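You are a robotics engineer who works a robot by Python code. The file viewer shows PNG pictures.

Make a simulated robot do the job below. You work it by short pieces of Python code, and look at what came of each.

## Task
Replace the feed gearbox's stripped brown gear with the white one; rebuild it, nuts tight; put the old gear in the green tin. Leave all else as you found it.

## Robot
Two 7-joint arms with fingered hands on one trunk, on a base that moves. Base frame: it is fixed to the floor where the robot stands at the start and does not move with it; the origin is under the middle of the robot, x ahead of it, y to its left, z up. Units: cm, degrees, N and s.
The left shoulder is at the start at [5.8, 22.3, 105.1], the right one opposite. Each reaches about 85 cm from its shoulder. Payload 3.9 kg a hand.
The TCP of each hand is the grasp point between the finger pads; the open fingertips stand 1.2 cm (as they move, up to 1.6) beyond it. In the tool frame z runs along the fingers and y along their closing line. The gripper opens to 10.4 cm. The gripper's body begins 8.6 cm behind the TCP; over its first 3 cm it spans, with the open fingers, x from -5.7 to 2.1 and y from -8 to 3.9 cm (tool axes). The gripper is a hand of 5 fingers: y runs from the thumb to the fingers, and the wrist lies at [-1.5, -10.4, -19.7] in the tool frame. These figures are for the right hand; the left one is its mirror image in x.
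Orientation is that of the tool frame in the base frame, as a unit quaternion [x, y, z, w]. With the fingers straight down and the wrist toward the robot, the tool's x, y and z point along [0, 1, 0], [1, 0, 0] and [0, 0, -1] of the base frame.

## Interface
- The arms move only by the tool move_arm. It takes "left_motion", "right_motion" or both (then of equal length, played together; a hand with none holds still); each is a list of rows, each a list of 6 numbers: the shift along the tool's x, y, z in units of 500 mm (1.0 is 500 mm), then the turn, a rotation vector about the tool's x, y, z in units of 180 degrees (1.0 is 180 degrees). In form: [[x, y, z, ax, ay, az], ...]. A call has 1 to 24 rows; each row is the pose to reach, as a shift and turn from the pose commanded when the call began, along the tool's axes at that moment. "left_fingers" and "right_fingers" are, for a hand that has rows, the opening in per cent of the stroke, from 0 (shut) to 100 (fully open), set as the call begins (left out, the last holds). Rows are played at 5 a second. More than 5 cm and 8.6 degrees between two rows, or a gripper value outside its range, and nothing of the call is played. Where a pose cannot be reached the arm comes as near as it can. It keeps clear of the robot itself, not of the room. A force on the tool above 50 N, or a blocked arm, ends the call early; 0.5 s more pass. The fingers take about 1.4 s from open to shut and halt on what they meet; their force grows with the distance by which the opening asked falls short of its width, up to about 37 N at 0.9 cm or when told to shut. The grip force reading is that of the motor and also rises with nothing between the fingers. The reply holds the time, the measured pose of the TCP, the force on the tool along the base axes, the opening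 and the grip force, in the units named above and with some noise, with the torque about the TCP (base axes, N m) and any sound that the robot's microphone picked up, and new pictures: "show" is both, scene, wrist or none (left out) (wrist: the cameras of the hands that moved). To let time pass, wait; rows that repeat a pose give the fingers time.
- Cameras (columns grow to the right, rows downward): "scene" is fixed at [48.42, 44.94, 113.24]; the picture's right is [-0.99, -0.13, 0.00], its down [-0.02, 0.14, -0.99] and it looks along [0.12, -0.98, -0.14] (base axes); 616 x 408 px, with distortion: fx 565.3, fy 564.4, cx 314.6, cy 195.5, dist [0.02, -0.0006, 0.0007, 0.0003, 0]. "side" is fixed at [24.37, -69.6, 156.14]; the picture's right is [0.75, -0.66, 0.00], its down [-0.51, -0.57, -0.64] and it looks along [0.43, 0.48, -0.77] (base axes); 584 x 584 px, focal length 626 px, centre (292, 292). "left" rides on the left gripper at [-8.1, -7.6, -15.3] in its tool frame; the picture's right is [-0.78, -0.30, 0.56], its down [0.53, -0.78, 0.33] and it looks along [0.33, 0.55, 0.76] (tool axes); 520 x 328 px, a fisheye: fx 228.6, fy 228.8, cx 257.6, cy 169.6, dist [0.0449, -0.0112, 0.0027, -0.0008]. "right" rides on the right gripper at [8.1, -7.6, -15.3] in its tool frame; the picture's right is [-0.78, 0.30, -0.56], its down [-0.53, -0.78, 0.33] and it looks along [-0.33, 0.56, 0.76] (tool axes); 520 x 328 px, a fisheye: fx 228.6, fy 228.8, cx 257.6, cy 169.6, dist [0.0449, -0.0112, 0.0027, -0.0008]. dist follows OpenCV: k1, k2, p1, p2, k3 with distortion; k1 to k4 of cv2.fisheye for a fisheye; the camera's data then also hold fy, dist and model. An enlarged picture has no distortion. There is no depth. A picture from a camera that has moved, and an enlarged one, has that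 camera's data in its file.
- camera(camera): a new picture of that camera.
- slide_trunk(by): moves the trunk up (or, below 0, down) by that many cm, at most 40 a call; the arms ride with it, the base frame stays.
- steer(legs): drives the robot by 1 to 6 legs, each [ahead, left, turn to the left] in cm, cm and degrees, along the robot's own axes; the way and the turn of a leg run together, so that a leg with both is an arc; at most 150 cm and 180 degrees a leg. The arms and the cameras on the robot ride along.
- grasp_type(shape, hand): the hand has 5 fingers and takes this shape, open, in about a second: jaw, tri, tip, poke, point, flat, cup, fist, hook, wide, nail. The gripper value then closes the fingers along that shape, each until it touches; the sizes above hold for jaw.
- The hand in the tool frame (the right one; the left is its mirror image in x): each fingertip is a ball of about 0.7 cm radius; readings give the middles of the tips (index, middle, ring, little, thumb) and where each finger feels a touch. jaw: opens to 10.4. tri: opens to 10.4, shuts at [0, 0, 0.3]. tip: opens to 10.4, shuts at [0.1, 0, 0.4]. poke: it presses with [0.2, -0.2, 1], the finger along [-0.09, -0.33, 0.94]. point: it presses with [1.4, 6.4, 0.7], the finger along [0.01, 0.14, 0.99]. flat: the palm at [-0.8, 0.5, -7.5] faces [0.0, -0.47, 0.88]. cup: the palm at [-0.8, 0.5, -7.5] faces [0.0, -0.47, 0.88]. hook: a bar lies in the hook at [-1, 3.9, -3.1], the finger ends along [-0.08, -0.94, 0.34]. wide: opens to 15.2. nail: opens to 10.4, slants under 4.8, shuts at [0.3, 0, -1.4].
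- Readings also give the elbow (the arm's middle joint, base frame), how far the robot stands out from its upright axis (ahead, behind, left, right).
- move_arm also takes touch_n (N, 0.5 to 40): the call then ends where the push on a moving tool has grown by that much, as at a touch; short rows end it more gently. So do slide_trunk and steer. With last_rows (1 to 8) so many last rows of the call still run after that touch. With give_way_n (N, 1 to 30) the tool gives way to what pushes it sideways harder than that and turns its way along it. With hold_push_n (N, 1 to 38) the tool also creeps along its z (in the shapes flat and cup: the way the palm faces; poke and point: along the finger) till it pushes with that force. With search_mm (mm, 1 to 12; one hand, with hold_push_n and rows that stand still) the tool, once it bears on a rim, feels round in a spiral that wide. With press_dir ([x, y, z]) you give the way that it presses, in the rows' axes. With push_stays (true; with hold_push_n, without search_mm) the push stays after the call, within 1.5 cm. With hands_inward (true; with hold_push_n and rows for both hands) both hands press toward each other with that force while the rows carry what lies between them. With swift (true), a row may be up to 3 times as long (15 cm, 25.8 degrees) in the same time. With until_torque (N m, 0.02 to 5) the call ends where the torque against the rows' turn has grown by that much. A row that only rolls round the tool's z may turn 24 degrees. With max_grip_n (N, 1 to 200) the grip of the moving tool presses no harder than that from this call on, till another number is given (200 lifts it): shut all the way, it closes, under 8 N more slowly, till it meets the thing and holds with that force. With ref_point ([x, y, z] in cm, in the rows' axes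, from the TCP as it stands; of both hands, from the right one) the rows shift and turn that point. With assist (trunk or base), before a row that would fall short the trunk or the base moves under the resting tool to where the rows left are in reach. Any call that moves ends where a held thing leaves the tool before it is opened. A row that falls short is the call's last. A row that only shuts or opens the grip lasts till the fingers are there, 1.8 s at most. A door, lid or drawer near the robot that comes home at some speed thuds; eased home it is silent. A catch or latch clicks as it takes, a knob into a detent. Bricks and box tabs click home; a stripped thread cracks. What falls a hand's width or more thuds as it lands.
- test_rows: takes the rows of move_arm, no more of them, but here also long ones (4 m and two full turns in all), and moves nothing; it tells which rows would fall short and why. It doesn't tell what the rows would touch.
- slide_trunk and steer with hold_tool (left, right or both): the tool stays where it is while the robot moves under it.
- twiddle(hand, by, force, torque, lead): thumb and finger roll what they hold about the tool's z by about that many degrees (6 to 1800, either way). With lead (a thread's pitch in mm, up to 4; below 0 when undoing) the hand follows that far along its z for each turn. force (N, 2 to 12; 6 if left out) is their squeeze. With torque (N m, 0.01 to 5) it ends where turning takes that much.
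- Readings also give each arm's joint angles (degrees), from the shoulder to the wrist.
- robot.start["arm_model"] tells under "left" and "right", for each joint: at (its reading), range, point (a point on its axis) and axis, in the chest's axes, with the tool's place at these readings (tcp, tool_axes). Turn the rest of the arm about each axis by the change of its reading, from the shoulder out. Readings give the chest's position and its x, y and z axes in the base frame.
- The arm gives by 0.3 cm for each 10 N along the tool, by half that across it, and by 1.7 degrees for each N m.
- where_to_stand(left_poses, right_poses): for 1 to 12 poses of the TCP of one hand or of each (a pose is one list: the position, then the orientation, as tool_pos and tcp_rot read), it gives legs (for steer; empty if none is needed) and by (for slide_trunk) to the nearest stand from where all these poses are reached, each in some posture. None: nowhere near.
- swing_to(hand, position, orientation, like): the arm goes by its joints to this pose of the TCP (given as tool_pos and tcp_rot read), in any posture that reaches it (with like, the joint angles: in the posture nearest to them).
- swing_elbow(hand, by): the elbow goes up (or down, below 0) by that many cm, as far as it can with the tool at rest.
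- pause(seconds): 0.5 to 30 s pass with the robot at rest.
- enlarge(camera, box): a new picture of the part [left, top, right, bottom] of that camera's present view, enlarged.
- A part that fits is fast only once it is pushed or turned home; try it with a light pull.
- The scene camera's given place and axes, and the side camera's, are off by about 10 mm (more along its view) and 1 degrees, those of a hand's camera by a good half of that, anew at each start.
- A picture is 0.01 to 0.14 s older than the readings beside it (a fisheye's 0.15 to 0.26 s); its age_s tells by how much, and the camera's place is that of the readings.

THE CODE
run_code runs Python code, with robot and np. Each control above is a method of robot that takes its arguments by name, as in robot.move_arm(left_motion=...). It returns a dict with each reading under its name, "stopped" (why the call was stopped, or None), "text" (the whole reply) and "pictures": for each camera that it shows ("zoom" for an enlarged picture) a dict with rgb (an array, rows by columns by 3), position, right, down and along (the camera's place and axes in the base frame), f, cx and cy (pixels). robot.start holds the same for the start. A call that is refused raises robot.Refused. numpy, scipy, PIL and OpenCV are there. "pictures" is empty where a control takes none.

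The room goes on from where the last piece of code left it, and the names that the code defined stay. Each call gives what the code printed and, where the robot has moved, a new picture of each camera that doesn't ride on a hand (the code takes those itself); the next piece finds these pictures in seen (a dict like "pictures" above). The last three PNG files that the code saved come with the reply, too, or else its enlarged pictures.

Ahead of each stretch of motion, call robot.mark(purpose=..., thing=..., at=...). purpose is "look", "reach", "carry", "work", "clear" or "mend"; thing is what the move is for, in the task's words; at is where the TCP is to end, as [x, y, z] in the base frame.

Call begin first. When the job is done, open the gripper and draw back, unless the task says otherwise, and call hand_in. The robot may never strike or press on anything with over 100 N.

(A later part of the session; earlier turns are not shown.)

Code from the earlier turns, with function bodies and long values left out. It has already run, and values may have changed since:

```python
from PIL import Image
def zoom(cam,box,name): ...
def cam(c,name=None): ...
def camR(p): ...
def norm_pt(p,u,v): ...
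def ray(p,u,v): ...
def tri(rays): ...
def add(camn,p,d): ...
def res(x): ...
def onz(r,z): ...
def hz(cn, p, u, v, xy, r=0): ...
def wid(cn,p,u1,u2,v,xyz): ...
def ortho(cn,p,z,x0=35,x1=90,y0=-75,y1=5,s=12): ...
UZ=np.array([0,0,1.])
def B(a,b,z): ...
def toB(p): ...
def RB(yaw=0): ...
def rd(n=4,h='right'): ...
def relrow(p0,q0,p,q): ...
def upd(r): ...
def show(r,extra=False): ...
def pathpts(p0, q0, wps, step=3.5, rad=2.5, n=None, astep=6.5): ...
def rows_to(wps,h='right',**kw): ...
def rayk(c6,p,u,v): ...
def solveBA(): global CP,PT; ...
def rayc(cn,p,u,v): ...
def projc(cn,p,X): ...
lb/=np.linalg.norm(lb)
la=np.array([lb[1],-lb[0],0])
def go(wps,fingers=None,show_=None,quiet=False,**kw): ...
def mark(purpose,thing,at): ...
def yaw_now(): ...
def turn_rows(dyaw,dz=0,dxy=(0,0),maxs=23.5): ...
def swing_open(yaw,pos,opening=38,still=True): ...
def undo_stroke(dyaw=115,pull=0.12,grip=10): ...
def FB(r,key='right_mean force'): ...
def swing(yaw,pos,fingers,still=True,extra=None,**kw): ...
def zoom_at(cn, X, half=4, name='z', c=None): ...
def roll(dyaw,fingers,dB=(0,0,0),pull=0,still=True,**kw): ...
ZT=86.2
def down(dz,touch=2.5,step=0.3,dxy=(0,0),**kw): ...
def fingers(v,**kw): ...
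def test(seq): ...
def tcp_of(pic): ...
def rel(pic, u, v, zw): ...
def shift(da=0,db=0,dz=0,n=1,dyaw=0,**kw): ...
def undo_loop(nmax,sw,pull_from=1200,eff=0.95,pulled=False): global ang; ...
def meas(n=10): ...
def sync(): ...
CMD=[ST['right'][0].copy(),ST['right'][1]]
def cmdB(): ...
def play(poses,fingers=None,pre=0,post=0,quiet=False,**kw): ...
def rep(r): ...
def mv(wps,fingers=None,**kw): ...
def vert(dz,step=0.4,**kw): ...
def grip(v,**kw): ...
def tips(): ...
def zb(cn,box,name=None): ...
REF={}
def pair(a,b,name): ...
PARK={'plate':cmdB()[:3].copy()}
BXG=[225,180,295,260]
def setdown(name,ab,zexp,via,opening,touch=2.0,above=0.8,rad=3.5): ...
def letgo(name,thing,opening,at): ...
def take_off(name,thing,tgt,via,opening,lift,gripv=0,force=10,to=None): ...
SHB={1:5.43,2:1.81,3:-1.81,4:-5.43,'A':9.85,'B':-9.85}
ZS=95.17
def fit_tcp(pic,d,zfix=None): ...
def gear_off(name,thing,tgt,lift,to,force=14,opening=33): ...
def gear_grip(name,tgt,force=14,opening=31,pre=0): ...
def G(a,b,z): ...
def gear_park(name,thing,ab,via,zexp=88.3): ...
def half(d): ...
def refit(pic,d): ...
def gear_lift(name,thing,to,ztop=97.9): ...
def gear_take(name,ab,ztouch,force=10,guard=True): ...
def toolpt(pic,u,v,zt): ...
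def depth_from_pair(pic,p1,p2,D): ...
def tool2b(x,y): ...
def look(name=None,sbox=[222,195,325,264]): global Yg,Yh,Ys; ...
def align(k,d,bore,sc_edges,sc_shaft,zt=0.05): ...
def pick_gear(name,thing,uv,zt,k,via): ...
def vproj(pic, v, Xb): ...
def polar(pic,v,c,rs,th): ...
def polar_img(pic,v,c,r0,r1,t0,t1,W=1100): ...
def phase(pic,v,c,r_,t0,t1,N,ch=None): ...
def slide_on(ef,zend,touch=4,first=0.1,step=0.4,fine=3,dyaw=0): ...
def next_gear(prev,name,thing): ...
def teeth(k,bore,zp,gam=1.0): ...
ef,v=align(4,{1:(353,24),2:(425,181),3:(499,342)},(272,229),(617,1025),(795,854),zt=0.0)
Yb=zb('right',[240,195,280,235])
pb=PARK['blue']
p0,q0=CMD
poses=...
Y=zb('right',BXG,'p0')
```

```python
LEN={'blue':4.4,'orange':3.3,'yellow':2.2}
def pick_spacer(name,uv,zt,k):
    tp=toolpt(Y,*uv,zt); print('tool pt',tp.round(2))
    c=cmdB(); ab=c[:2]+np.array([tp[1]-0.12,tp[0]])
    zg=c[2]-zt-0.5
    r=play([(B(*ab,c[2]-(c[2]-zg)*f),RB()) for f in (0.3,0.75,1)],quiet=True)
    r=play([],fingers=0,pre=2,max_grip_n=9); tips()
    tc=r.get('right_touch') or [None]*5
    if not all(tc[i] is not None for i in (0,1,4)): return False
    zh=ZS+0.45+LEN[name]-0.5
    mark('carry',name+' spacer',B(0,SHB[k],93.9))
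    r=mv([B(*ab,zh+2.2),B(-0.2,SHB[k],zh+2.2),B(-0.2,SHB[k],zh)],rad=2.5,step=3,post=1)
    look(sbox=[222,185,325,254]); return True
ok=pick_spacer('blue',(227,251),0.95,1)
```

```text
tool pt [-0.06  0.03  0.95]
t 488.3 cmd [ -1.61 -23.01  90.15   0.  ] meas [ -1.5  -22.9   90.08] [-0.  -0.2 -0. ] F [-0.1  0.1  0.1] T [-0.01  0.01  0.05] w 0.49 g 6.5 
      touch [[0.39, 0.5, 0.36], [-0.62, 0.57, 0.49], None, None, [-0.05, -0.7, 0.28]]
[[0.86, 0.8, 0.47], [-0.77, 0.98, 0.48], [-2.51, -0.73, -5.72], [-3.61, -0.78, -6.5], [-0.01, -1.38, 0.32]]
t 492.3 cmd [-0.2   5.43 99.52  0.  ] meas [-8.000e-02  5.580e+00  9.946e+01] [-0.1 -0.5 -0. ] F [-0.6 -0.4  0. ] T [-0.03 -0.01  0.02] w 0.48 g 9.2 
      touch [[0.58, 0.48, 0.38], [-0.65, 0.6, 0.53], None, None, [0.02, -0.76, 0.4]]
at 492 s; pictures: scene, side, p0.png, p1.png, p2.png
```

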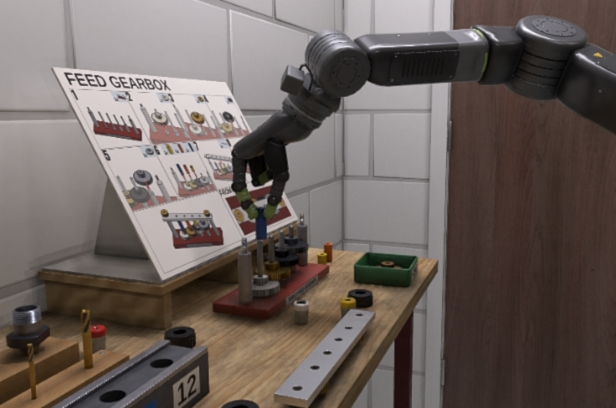

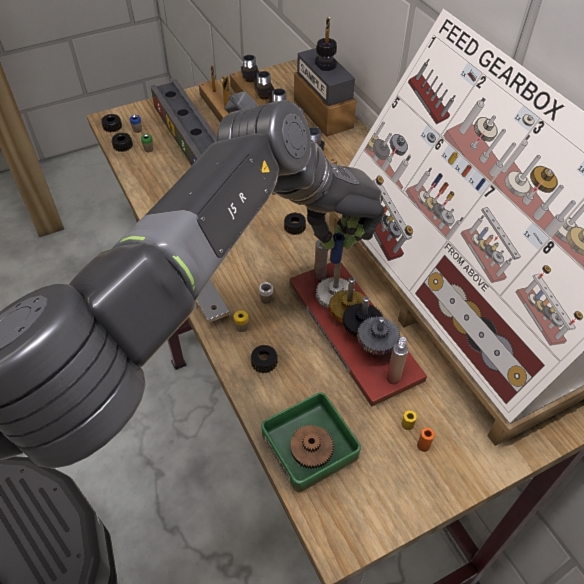

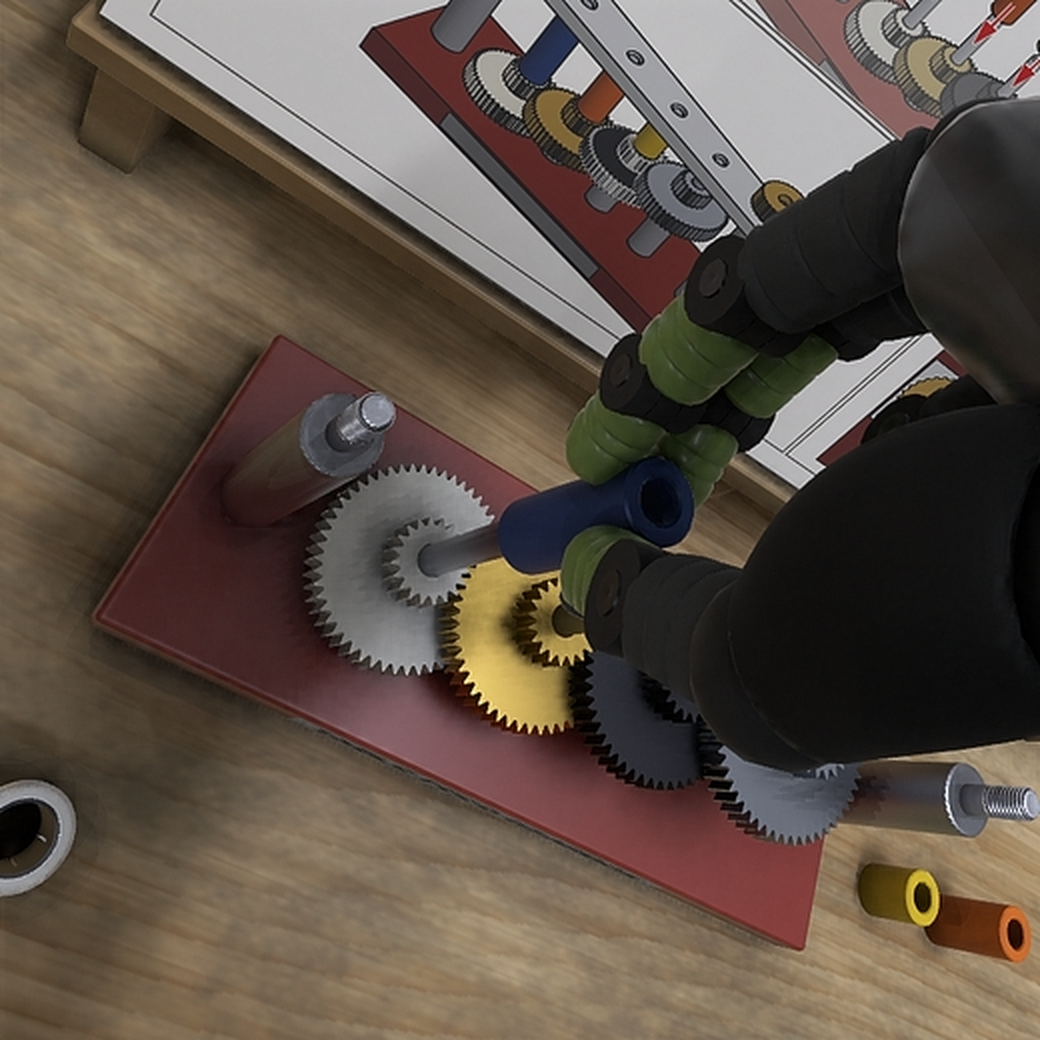

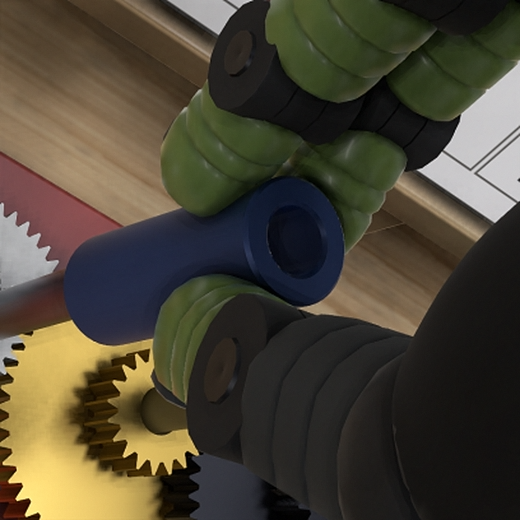

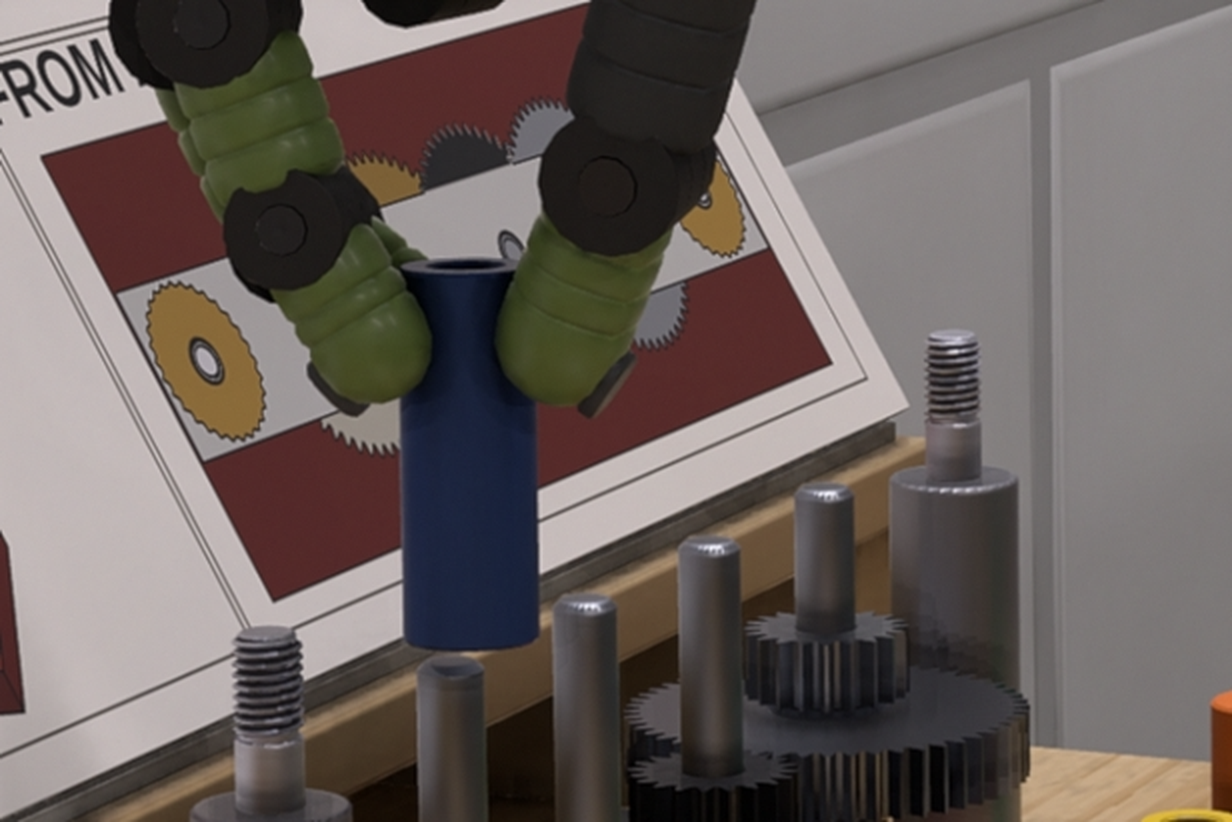

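```python
def align_sp(k,d,bot,sc_edges,sc_shaft,sc_bot_v,sc_top_v):
    v,e=fit_tcp(Yh,half(d)); X=B(0,SHB[k],95.3); o=np.array(Ys['position']); dist=(X-o)@Ys['along']
    gap=hz('scene',Ys,np.mean(sc_edges)/2,sc_bot_v/2,X,0.8)-hz('scene',Ys,np.mean(sc_shaft)/2,sc_top_v/2,X)
    zt=v[2]-(ZS+gap); tp=toolpt(Yg,*bot,zt); w=tcp_of(Yg)[1].apply(tp); g=v+np.array([w@la,w@lb,w[2]])
    eh=g[:2]-np.array([0,SHB[k]])
    es=(np.mean(sc_edges)-np.mean(sc_shaft))/2/Ys['f']*dist
    dv=(X-o); dv[2]=0; dv/=np.linalg.norm(dv); rt=np.cross(dv,UZ); rb=np.array([rt@la,rt@lb])
    print('tcp',v,e,'gap',round(gap,2),'tool pt',tp.round(2),'hand err',eh.round(2),'along scene right',round(eh@rb,2),'scene err',round(es,2))
    ef=eh+rb*(es-eh@rb)*0.8; print('err',ef.round(2)); return ef,v
ef,v=align_sp(1,{'A':(376,411),'B':(1028,802),(0,5.43,90.0):(433,560),(-4.16,11.4,87.57):(98,617),(-4.13,-11.47,87.57):(803,946)},(103,293),(403,539),(417,484),650,663)
```

```text
tcp [-0.25  5.62 99.6 ] [0.057 0.045 0.039 0.013 0.084] gap 0.33 tool pt [-0.02 -0.14  4.1 ] hand err [-0.37  0.18] along scene right 0.24 scene err 0.24
err [-0.37  0.18]
at 492 s; pictures: none, as the robot has not moved
```

```python
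r=slide_on(ef*0.95,93.5,touch=3,first=0.0,step=0.35,fine=4); tips()
look(sbox=[222,215,325,284])
```

```text
t 495.8 cmd [ 0.2   5.44 95.63 -0.1 ] meas [ 0.2   5.44 95.63] [-0.  -0.3 -0.1] F [-1.4  2.  -1.4] T [ 0.    0.02 -0.03] w 0.37 g 8.9 STOP stopped in row 15 (right hand): the force on the tool changed by as much as was asked; the commanded pose now lies on the row's line, as far along as 
      touch [[0.45, 0.46, 0.37], [-0.5, 0.54, 0.6], None, None, [0.16, -0.84, 0.35]]
[[0.9, 0.8, 0.32], [-0.81, 0.9, 0.56], [-2.5, -0.5, -6.51], [-3.73, -0.66, -7.01], [0.07, -1.31, 0.36]]
at 496 s; pictures: scene, side, p0.png, p1.png, p2.png
```

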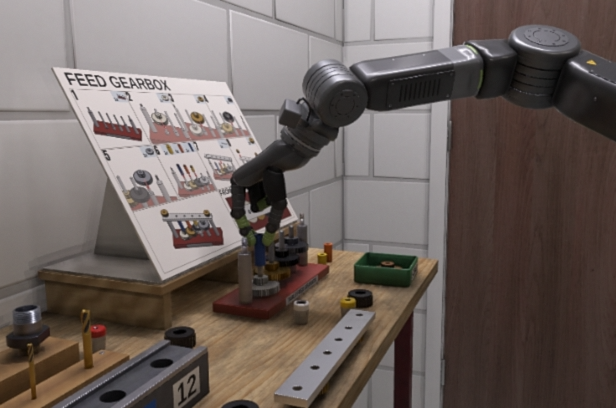

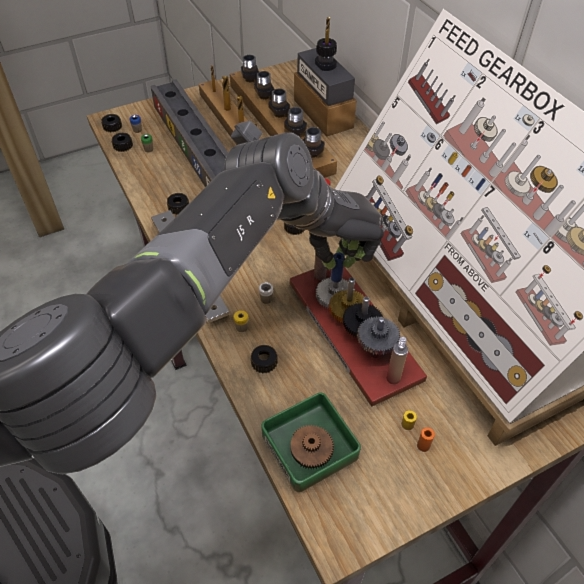

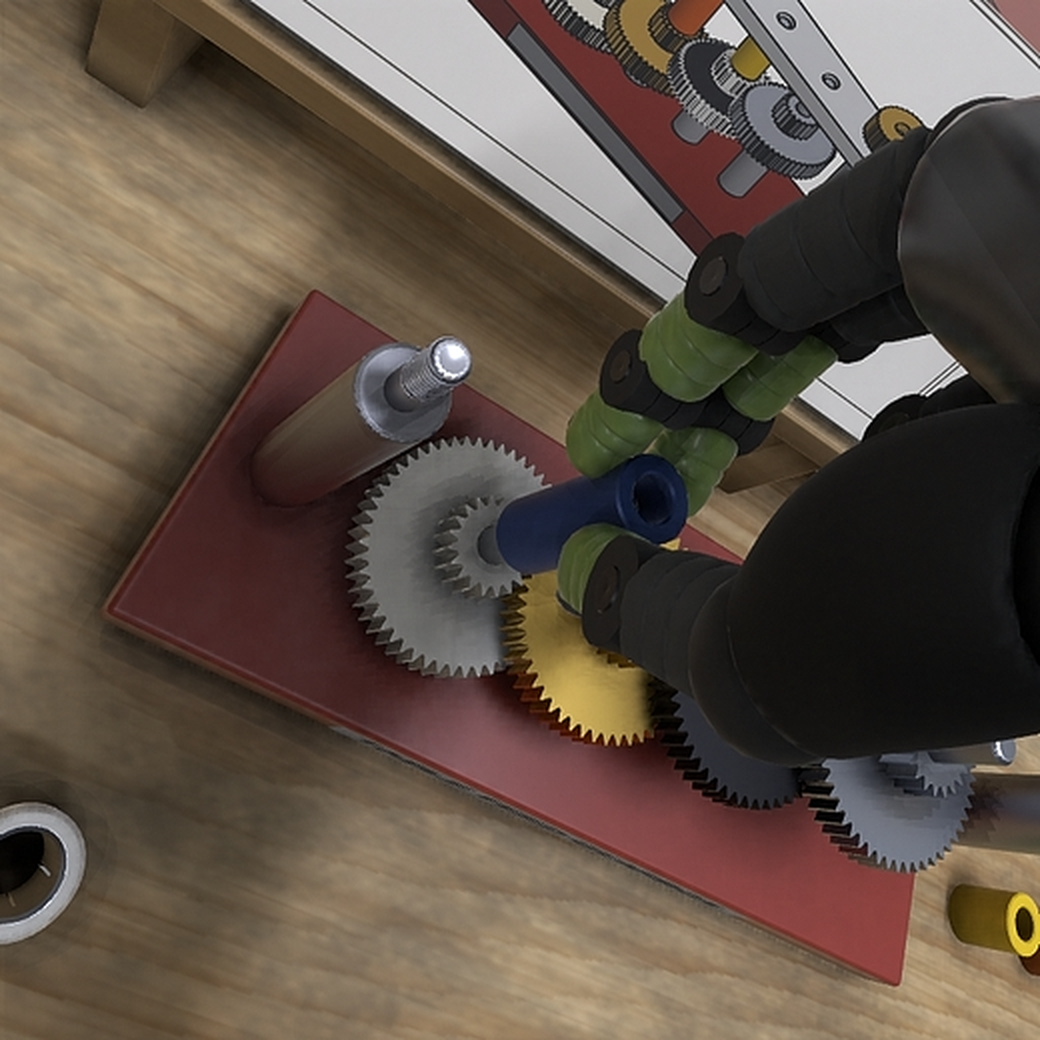

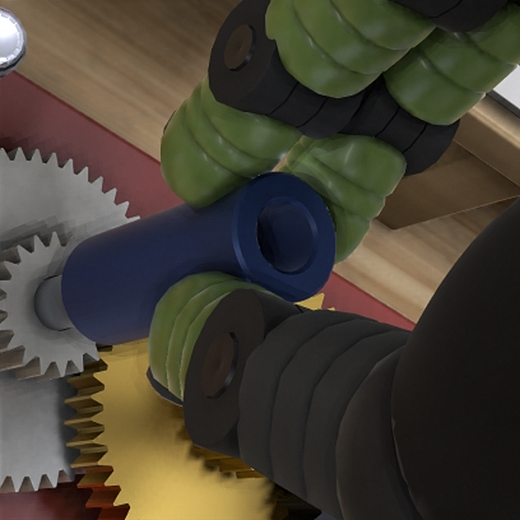

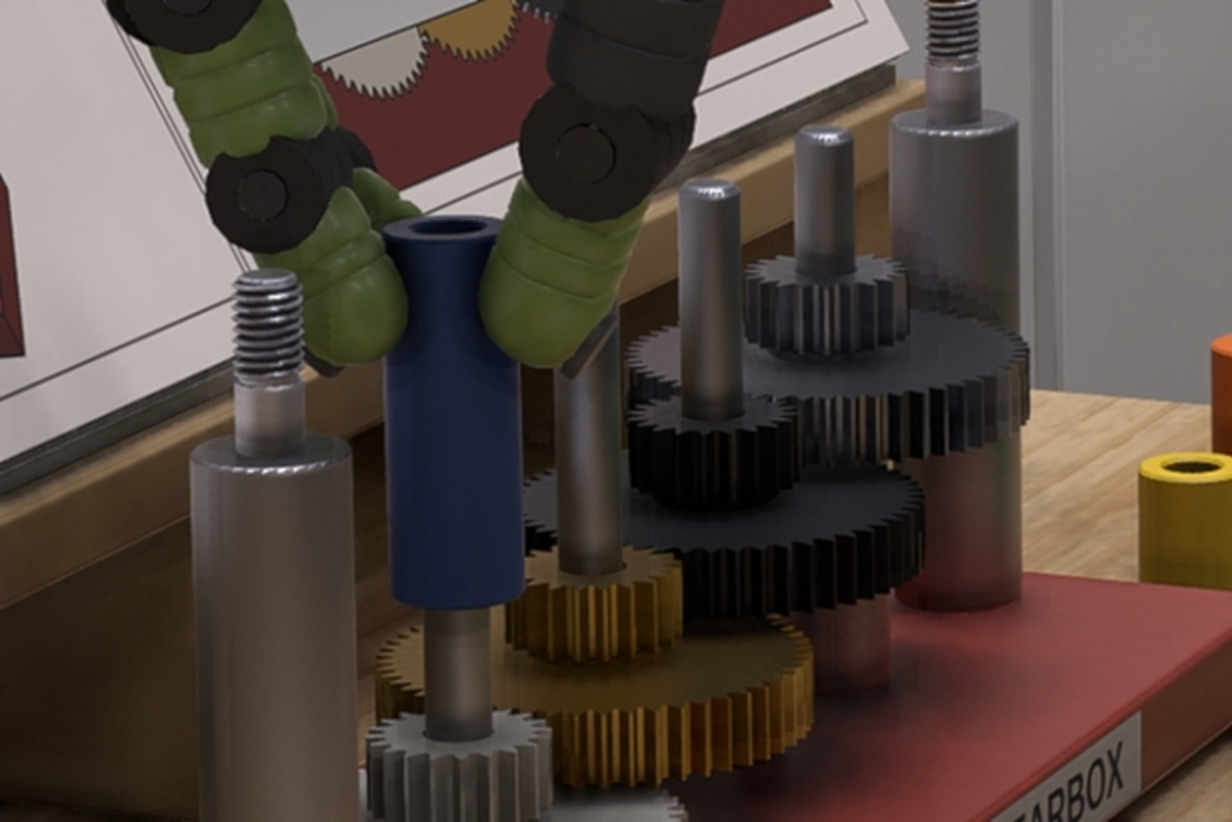

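```python
r=slide_on(np.array([0.07,-0.11]),93.4,touch=4,first=0.1,step=0.3,fine=0); tips()
print(CMD[0][2])
def next_spacer(prev,name):
    mark('clear',prev+' spacer',B(*cmdB()[:2],99))
    r=grip(29)
    pb=PARK[name]; top=ZT+LEN[name]
    mark('reach',name+' spacer',B(pb[0],pb[1],top-0.5))
    r=mv([B(*cmdB()[:2],99.8),B(pb[0],pb[1],99.5),B(pb[0],pb[1],top+1.0)],rad=2.5,step=3.2)
    Y=zb('right',BXG,'p0'); print(toB(tcp_of(Y)[0]).round(2)); s=zb('scene',[222,215,325,284],'p2')
    return Y,s
if r['stopped'] and CMD[0][2]<94.2: Y,s=next_spacer('blue','orange')
```

```text
t 498.3 cmd [ 1.200e-01  5.600e+00  9.375e+01 -1.000e-02] meas [ 0.12  5.6  93.75] [-0.1 -0.6 -0. ] F [-0.  -1.1  1.8] T [0.03 0.02 0.  ] w 0.5 g 8.9 STOP stopped in row 9 (right hand): the force on the tool changed by as much as was asked; the commanded pose now lies on the row's line, as far along as t
      touch [[0.51, 0.53, 0.4], [-0.6, 0.45, 0.47], None, None, [0.07, -0.75, 0.4]]
[[0.9, 0.8, 0.32], [-0.89, 0.81, 0.41], [-2.5, -0.5, -6.51], [-3.73, -0.66, -7.01], [-0.04, -1.27, 0.3]]
93.75
t 500.8 cmd [8.000e-02 5.370e+00 9.375e+01 0.000e+00] meas [ 0.12  5.58 93.71] [-0.1 -0.5  0.1] F [-0.1  0.   0.2] T [-0.01  0.02  0.  ] w 2.67 g 0.1 
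t 505.1 cmd [ -1.57 -19.    90.5    0.  ] meas [ -1.33 -18.92  90.39] [-0.1 -0.5 -0. ] F [-0.6  0.8  0.2] T [0.   0.   0.04] w 2.66 g 0.2 
[ -1.33 -18.85  90.58]
at 505 s; pictures: scene, side, p0.png, p2.png
```

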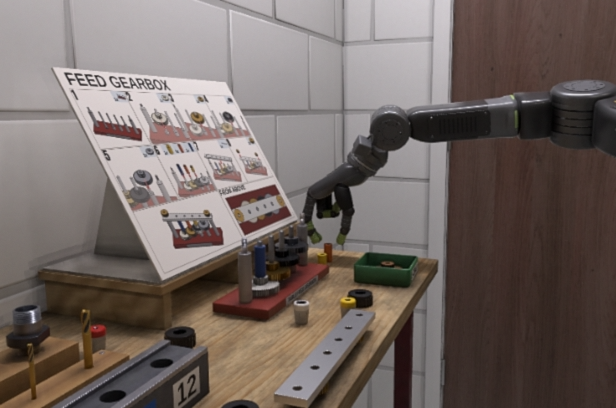

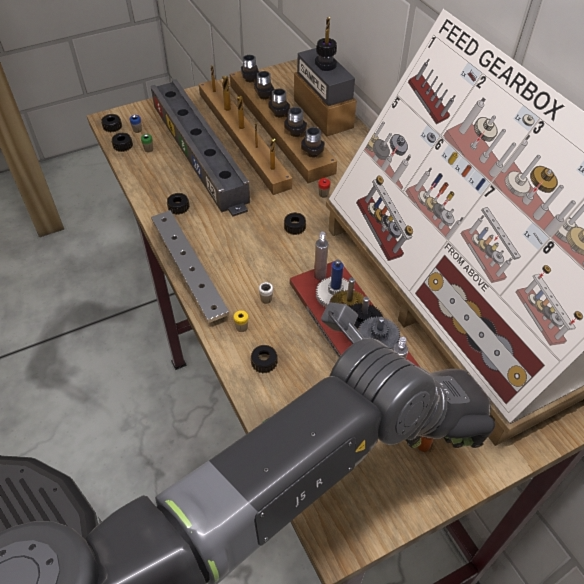

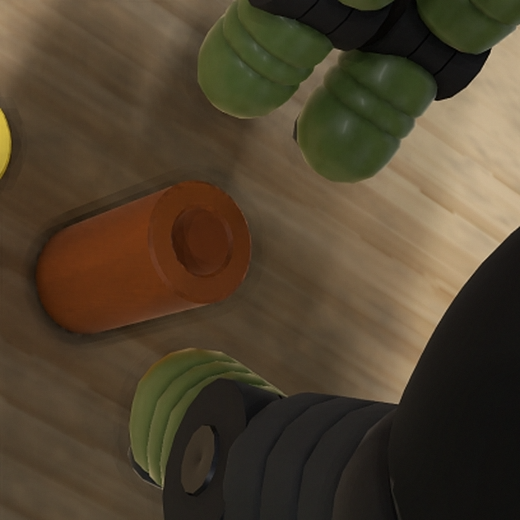

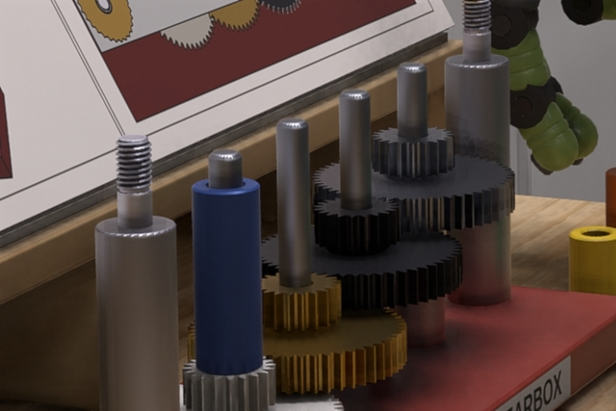

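```python
def pick_spacer(name,uv,zt,k,a0=0.08,db=-0.08):
    tp=toolpt(Y,*uv,zt); print('tool pt',tp.round(2))
    c=cmdB(); ab=c[:2]+np.array([tp[1]-0.08,tp[0]])
    zg=c[2]-zt-0.5
    r=play([(B(*ab,c[2]-(c[2]-zg)*f),RB()) for f in (0.3,0.75,1)],quiet=True)
    r=play([],fingers=0,pre=2,max_grip_n=9); tips()
    tc=r.get('right_touch') or [None]*5
    if not all(tc[i] is not None for i in (0,1,4)): return False
    zh=ZS+0.5+LEN[name]-0.5
    mark('carry',name+' spacer',B(0,SHB[k],93.9))
    r=mv([B(*ab,zh+2.3),B(a0,SHB[k]+db,zh+2.3),B(a0,SHB[k]+db,zh)],rad=2.5,step=3,post=1)
    look(sbox=[222,185,325,254]); return True
ok=pick_spacer('orange',(202,241),1.0,2)
```

```text
tool pt [ 0.31 -0.01  1.  ]
t 507.6 cmd [ -1.66 -18.69  89.     0.  ] meas [ -1.47 -18.76  89.02] [-0.1 -0.5 -0. ] F [-0.1 -0.1  0. ] T [-0.01  0.03  0.01] w 0.84 g 6.5 
      touch [[0.52, 0.38, 0.28], [-0.48, 0.55, 0.39], None, None, [-0.09, -0.79, 0.33]]
[[0.85, 0.91, 0.28], [-1.01, 1.01, 0.41], [-2.45, -0.68, -5.77], [-3.61, -0.82, -6.44], [0.1, -1.41, 0.24]]
t 511.8 cmd [8.000e-02 1.730e+00 9.847e+01 0.000e+00] meas [ 0.24  1.73 98.7 ] [-0.1 -0.5 -0. ] F [ 0.8 -0.5 -0.4] T [-0.02  0.    0.  ] w 0.64 g 6.1 
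      touch [[0.53, 0.47, 0.37], [-0.54, 0.55, 0.35], None, None, [-0.12, -0.78, 0.37]]
at 512 s; pictures: scene, side, p0.png, p1.png, p2.png
```

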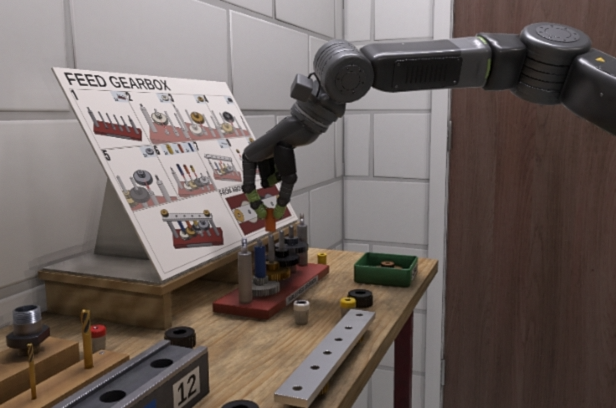

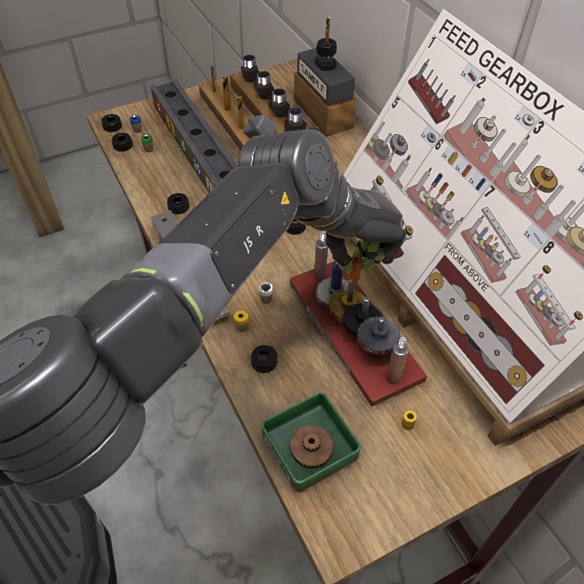

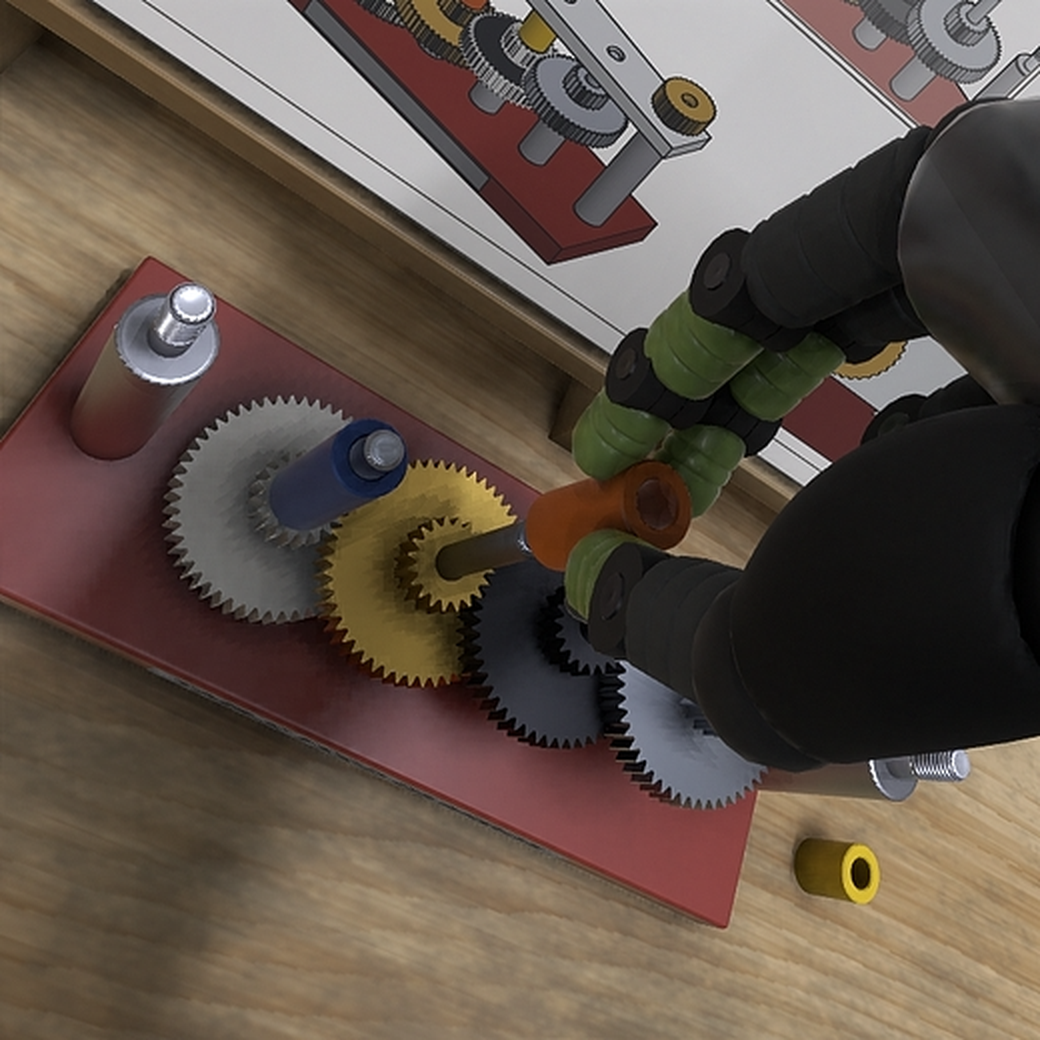

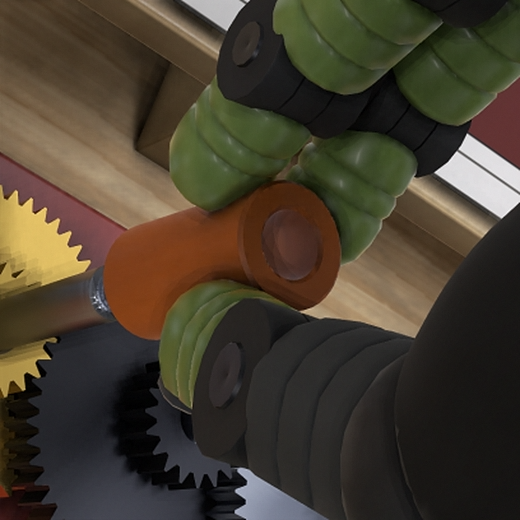

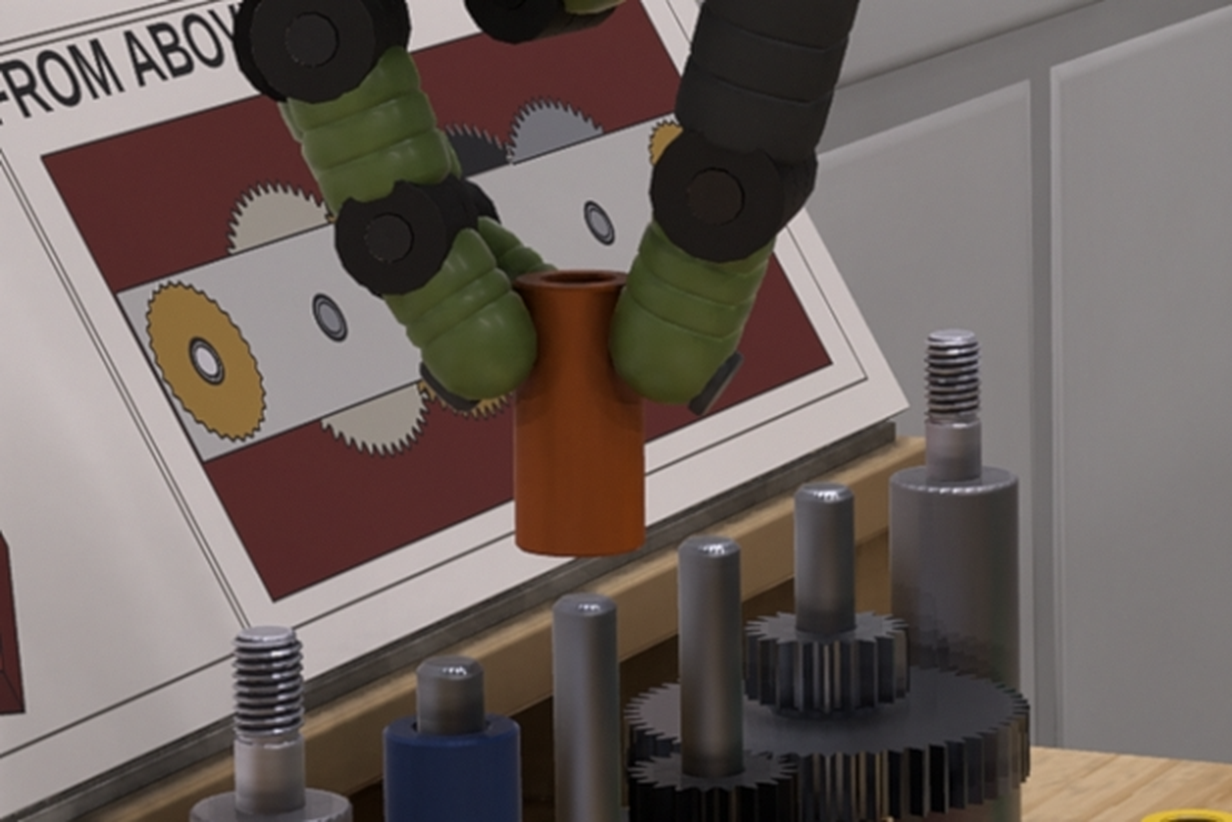

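```python
ef,v=align_sp(2,{'A':(192,302),1:(384,450),(0,1.81,91.1):(452,564),(-4.13,-11.47,87.57):(727,926)},(143,284),(515,645),(553,617),556,600)
if np.linalg.norm(ef)<0.4:
    r=slide_on(ef*0.9,93.4,touch=4,first=0.15,step=0.33,fine=4); tips()
    if r['stopped'] and CMD[0][2]<94.2: Y,s=next_spacer('orange','yellow')
    else: look(sbox=[222,215,325,284])
```

```text
tcp [ 0.26  1.74 98.55] [0.004 0.054 0.043 0.069] gap 0.72 tool pt [ 0.1  -0.27  2.66] hand err [0.   0.04] along scene right -0.02 scene err -0.06
err [0.03 0.05]
t 513.4 cmd [9.000e-02 1.680e+00 9.802e+01 6.000e-02] meas [9.000e-02 1.680e+00 9.802e+01] [-0.1 -0.5  0.1] F [-0.9 -0.6  0.1] T [-0.   -0.03  0.  ] w 0.63 g 8.4 STOP stopped in row 5 (right hand): the force on the tool changed by as much as was asked; the commanded pose now lies on the row's line, as far along as t
      touch [[0.49, 0.41, 0.29], [-0.47, 0.62, 0.46], None, None, [-0.08, -0.77, 0.32]]
[[0.76, 0.79, 0.4], [-0.82, 0.87, 0.41], [-2.47, -0.44, -6.59], [-3.74, -0.53, -6.94], [0.04, -1.36, 0.34]]
at 513 s; pictures: scene, side, p0.png, p1.png, p2.png
```

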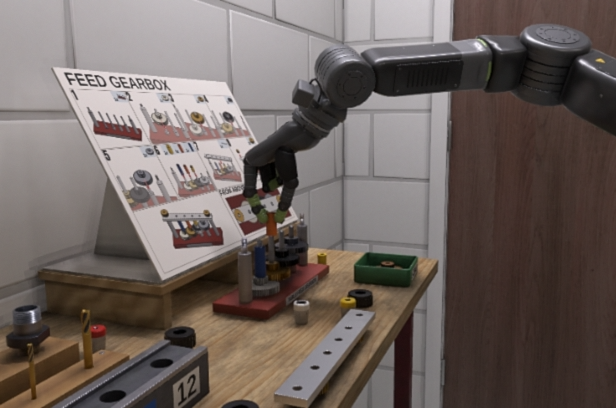

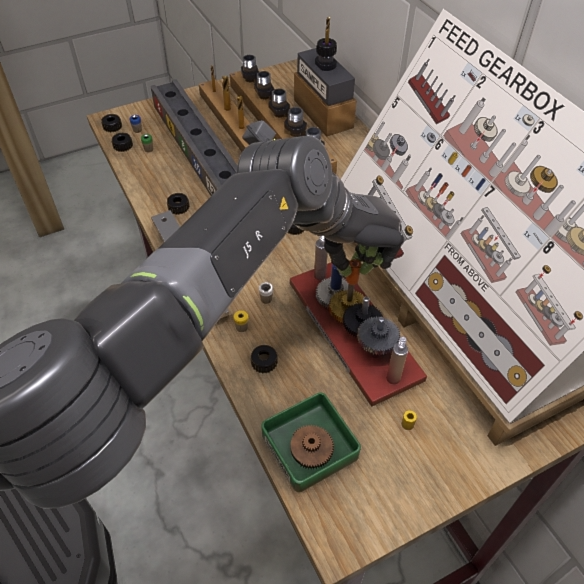

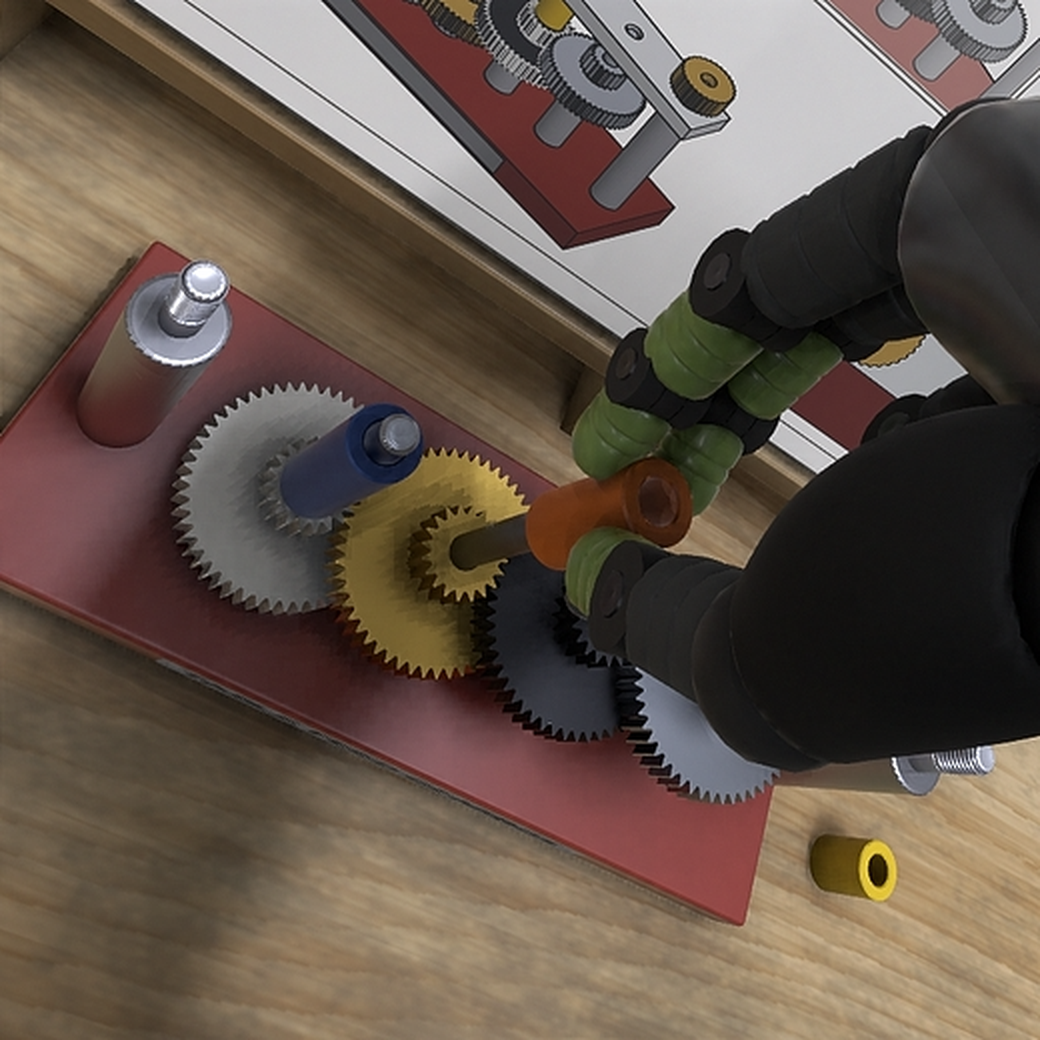

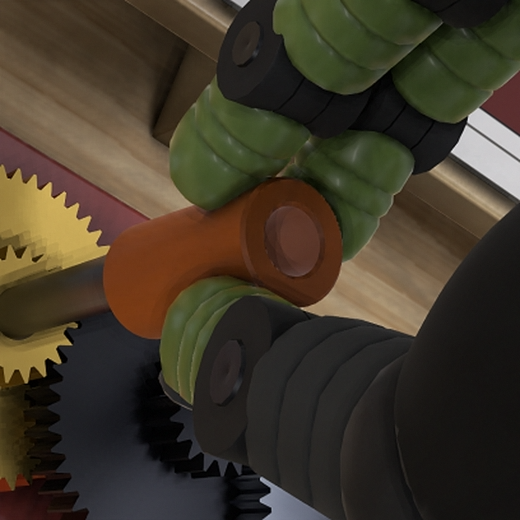

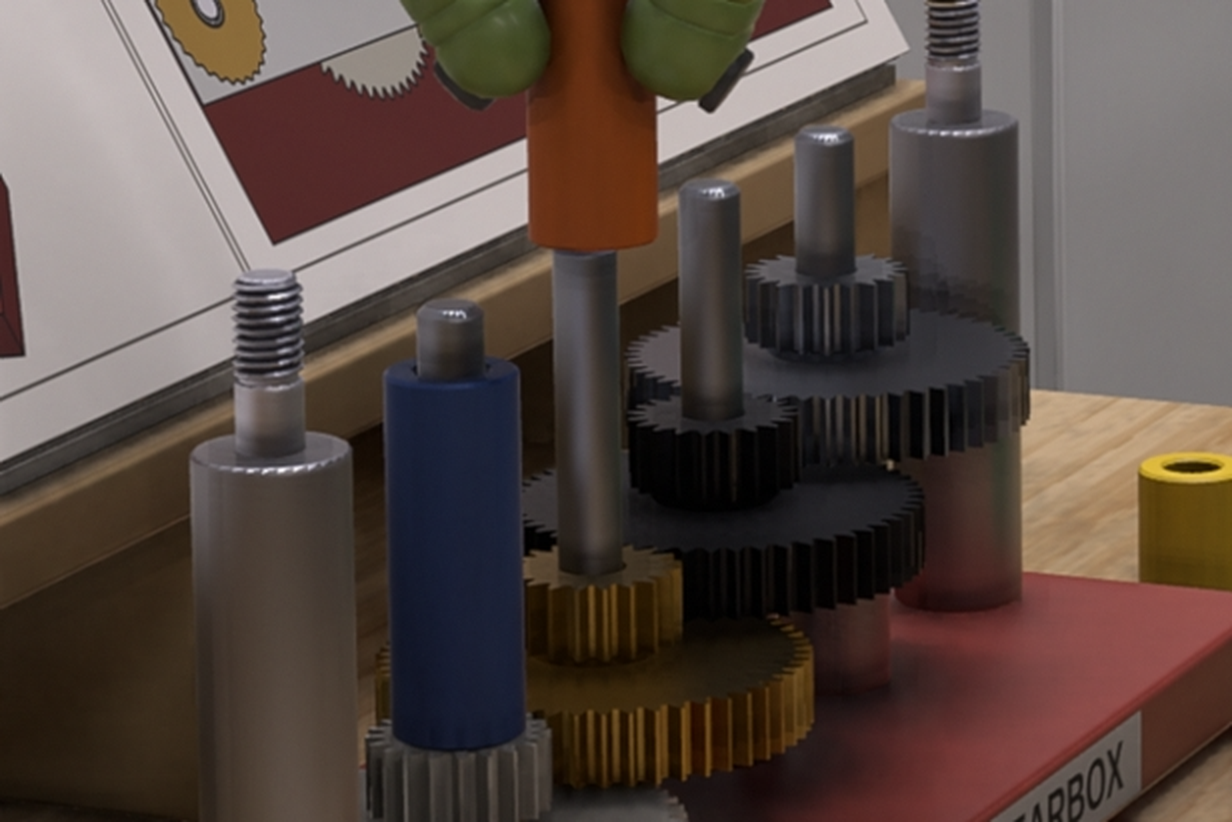

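```python
ef,v=align_sp(2,{'A':(206,281),1:(401,433),(0,1.81,91.1):(465,553),(-4.13,-11.47,87.57):(744,922)},(143,283),(529,658),(553,617),251,243)
if np.linalg.norm(ef)<0.4:
    r=slide_on(ef*0.8,93.4,touch=4.5,first=-0.08,step=0.33,fine=4); tips()
    if r['stopped'] and CMD[0][2]<94.2: Y,s=next_spacer('orange','yellow')
    else: look(sbox=[222,215,325,284])
```

```text
tcp [6.000e-02 1.720e+00 9.791e+01] [0.017 0.043 0.049 0.086] gap 0.07 tool pt [ 0.1  -0.26  2.67] hand err [-0.18  0.02] along scene right 0.15 scene err 0.11
err [-0.14  0.03]
t 517.1 cmd [2.20e-01 1.76e+00 9.41e+01 6.00e-02] meas [ 0.22  1.76 94.1 ] [-0.2 -0.5  0.1] F [-1.9  3.6 -1. ] T [ 0.03 -0.01  0.01] w 0.87 g 8.9 STOP stopped in row 16 (right hand): the force on the tool changed by as much as was asked; the commanded pose now lies on the row's line, as far along as 
      touch [[0.5, 0.49, 0.31], [-0.4, 0.53, 0.5], None, None, [-0.01, -0.79, 0.32]]
[[0.78, 0.71, 0.32], [-0.8, 0.82, 0.35], [-2.47, -0.44, -6.59], [-3.74, -0.53, -6.94], [0.03, -1.4, 0.33]]
t 518.6 cmd [ 0.17  1.65 94.1   0.  ] meas [ 0.26  1.61 94.19] [-0.1 -0.5 -0. ] F [-0.5  1.4 -0.3] T [ 0.01  0.01 -0.03] w 3.2 g 0.1 
t 522.3 cmd [ -1.57 -15.2   89.4    0.  ] meas [ -1.59 -15.09  89.37] [ 0.  -0.6 -0. ] F [-0.2  0.   0. ] T [ 0.01 -0.02 -0.01] w 3.2 g 0.0 
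[ -1.49 -15.23  89.48]
at 522 s; pictures: scene, side, p0.png, p2.png
```

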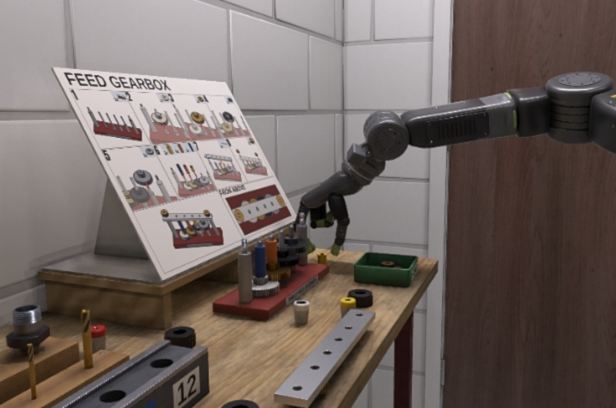

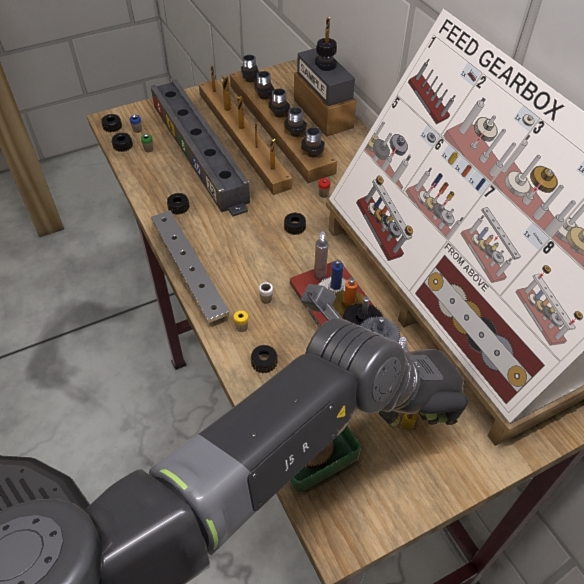

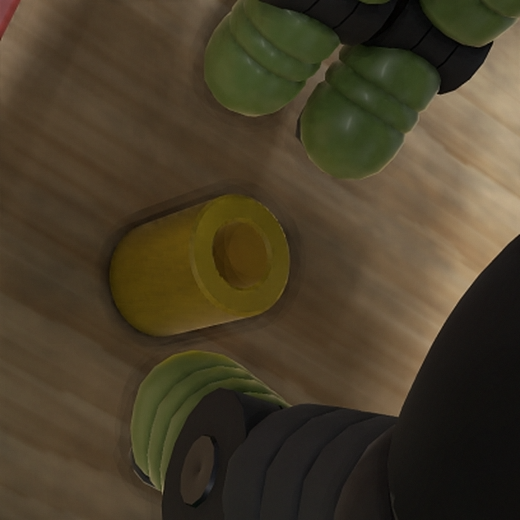

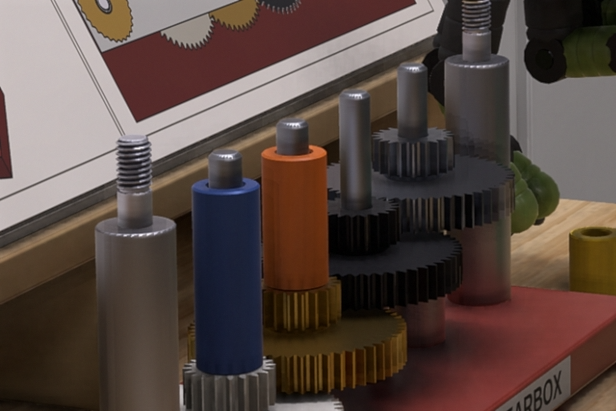

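```python
ok=pick_spacer('yellow',(241,254),1.0,3,a0=0.08,db=0.0)
```

```text
tool pt [-0.3   0.12  1.  ]
t 525.3 cmd [ -1.53 -15.5   87.9    0.  ] meas [ -1.36 -15.44  87.91] [-0.1 -0.5 -0. ] F [ 0.  -0.1  0. ] T [-0.01 -0.02 -0.01] w 0.87 g 9.4 
      touch [[0.53, 0.57, 0.36], [-0.63, 0.58, 0.28], None, None, [0.11, -0.5, 0.27]]
[[0.94, 0.96, 0.39], [-0.89, 1.0, 0.41], [-2.45, -0.66, -6.26], [-3.66, -0.72, -6.73], [0.06, -1.16, 0.31]]
t 528.8 cmd [ 8.000e-02 -1.810e+00  9.737e+01  0.000e+00] meas [ 0.13 -1.72 97.51] [-0.1 -0.5  0.1] F [ 0.1 -0.2  0.2] T [-0.02  0.01  0.05] w 1.01 g 9.0 
      touch [[0.41, 0.68, 0.32], [-0.56, 0.6, 0.23], None, None, [0.03, -0.69, 0.25]]
at 529 s; pictures: scene, side, p0.png, p1.png, p2.png
```

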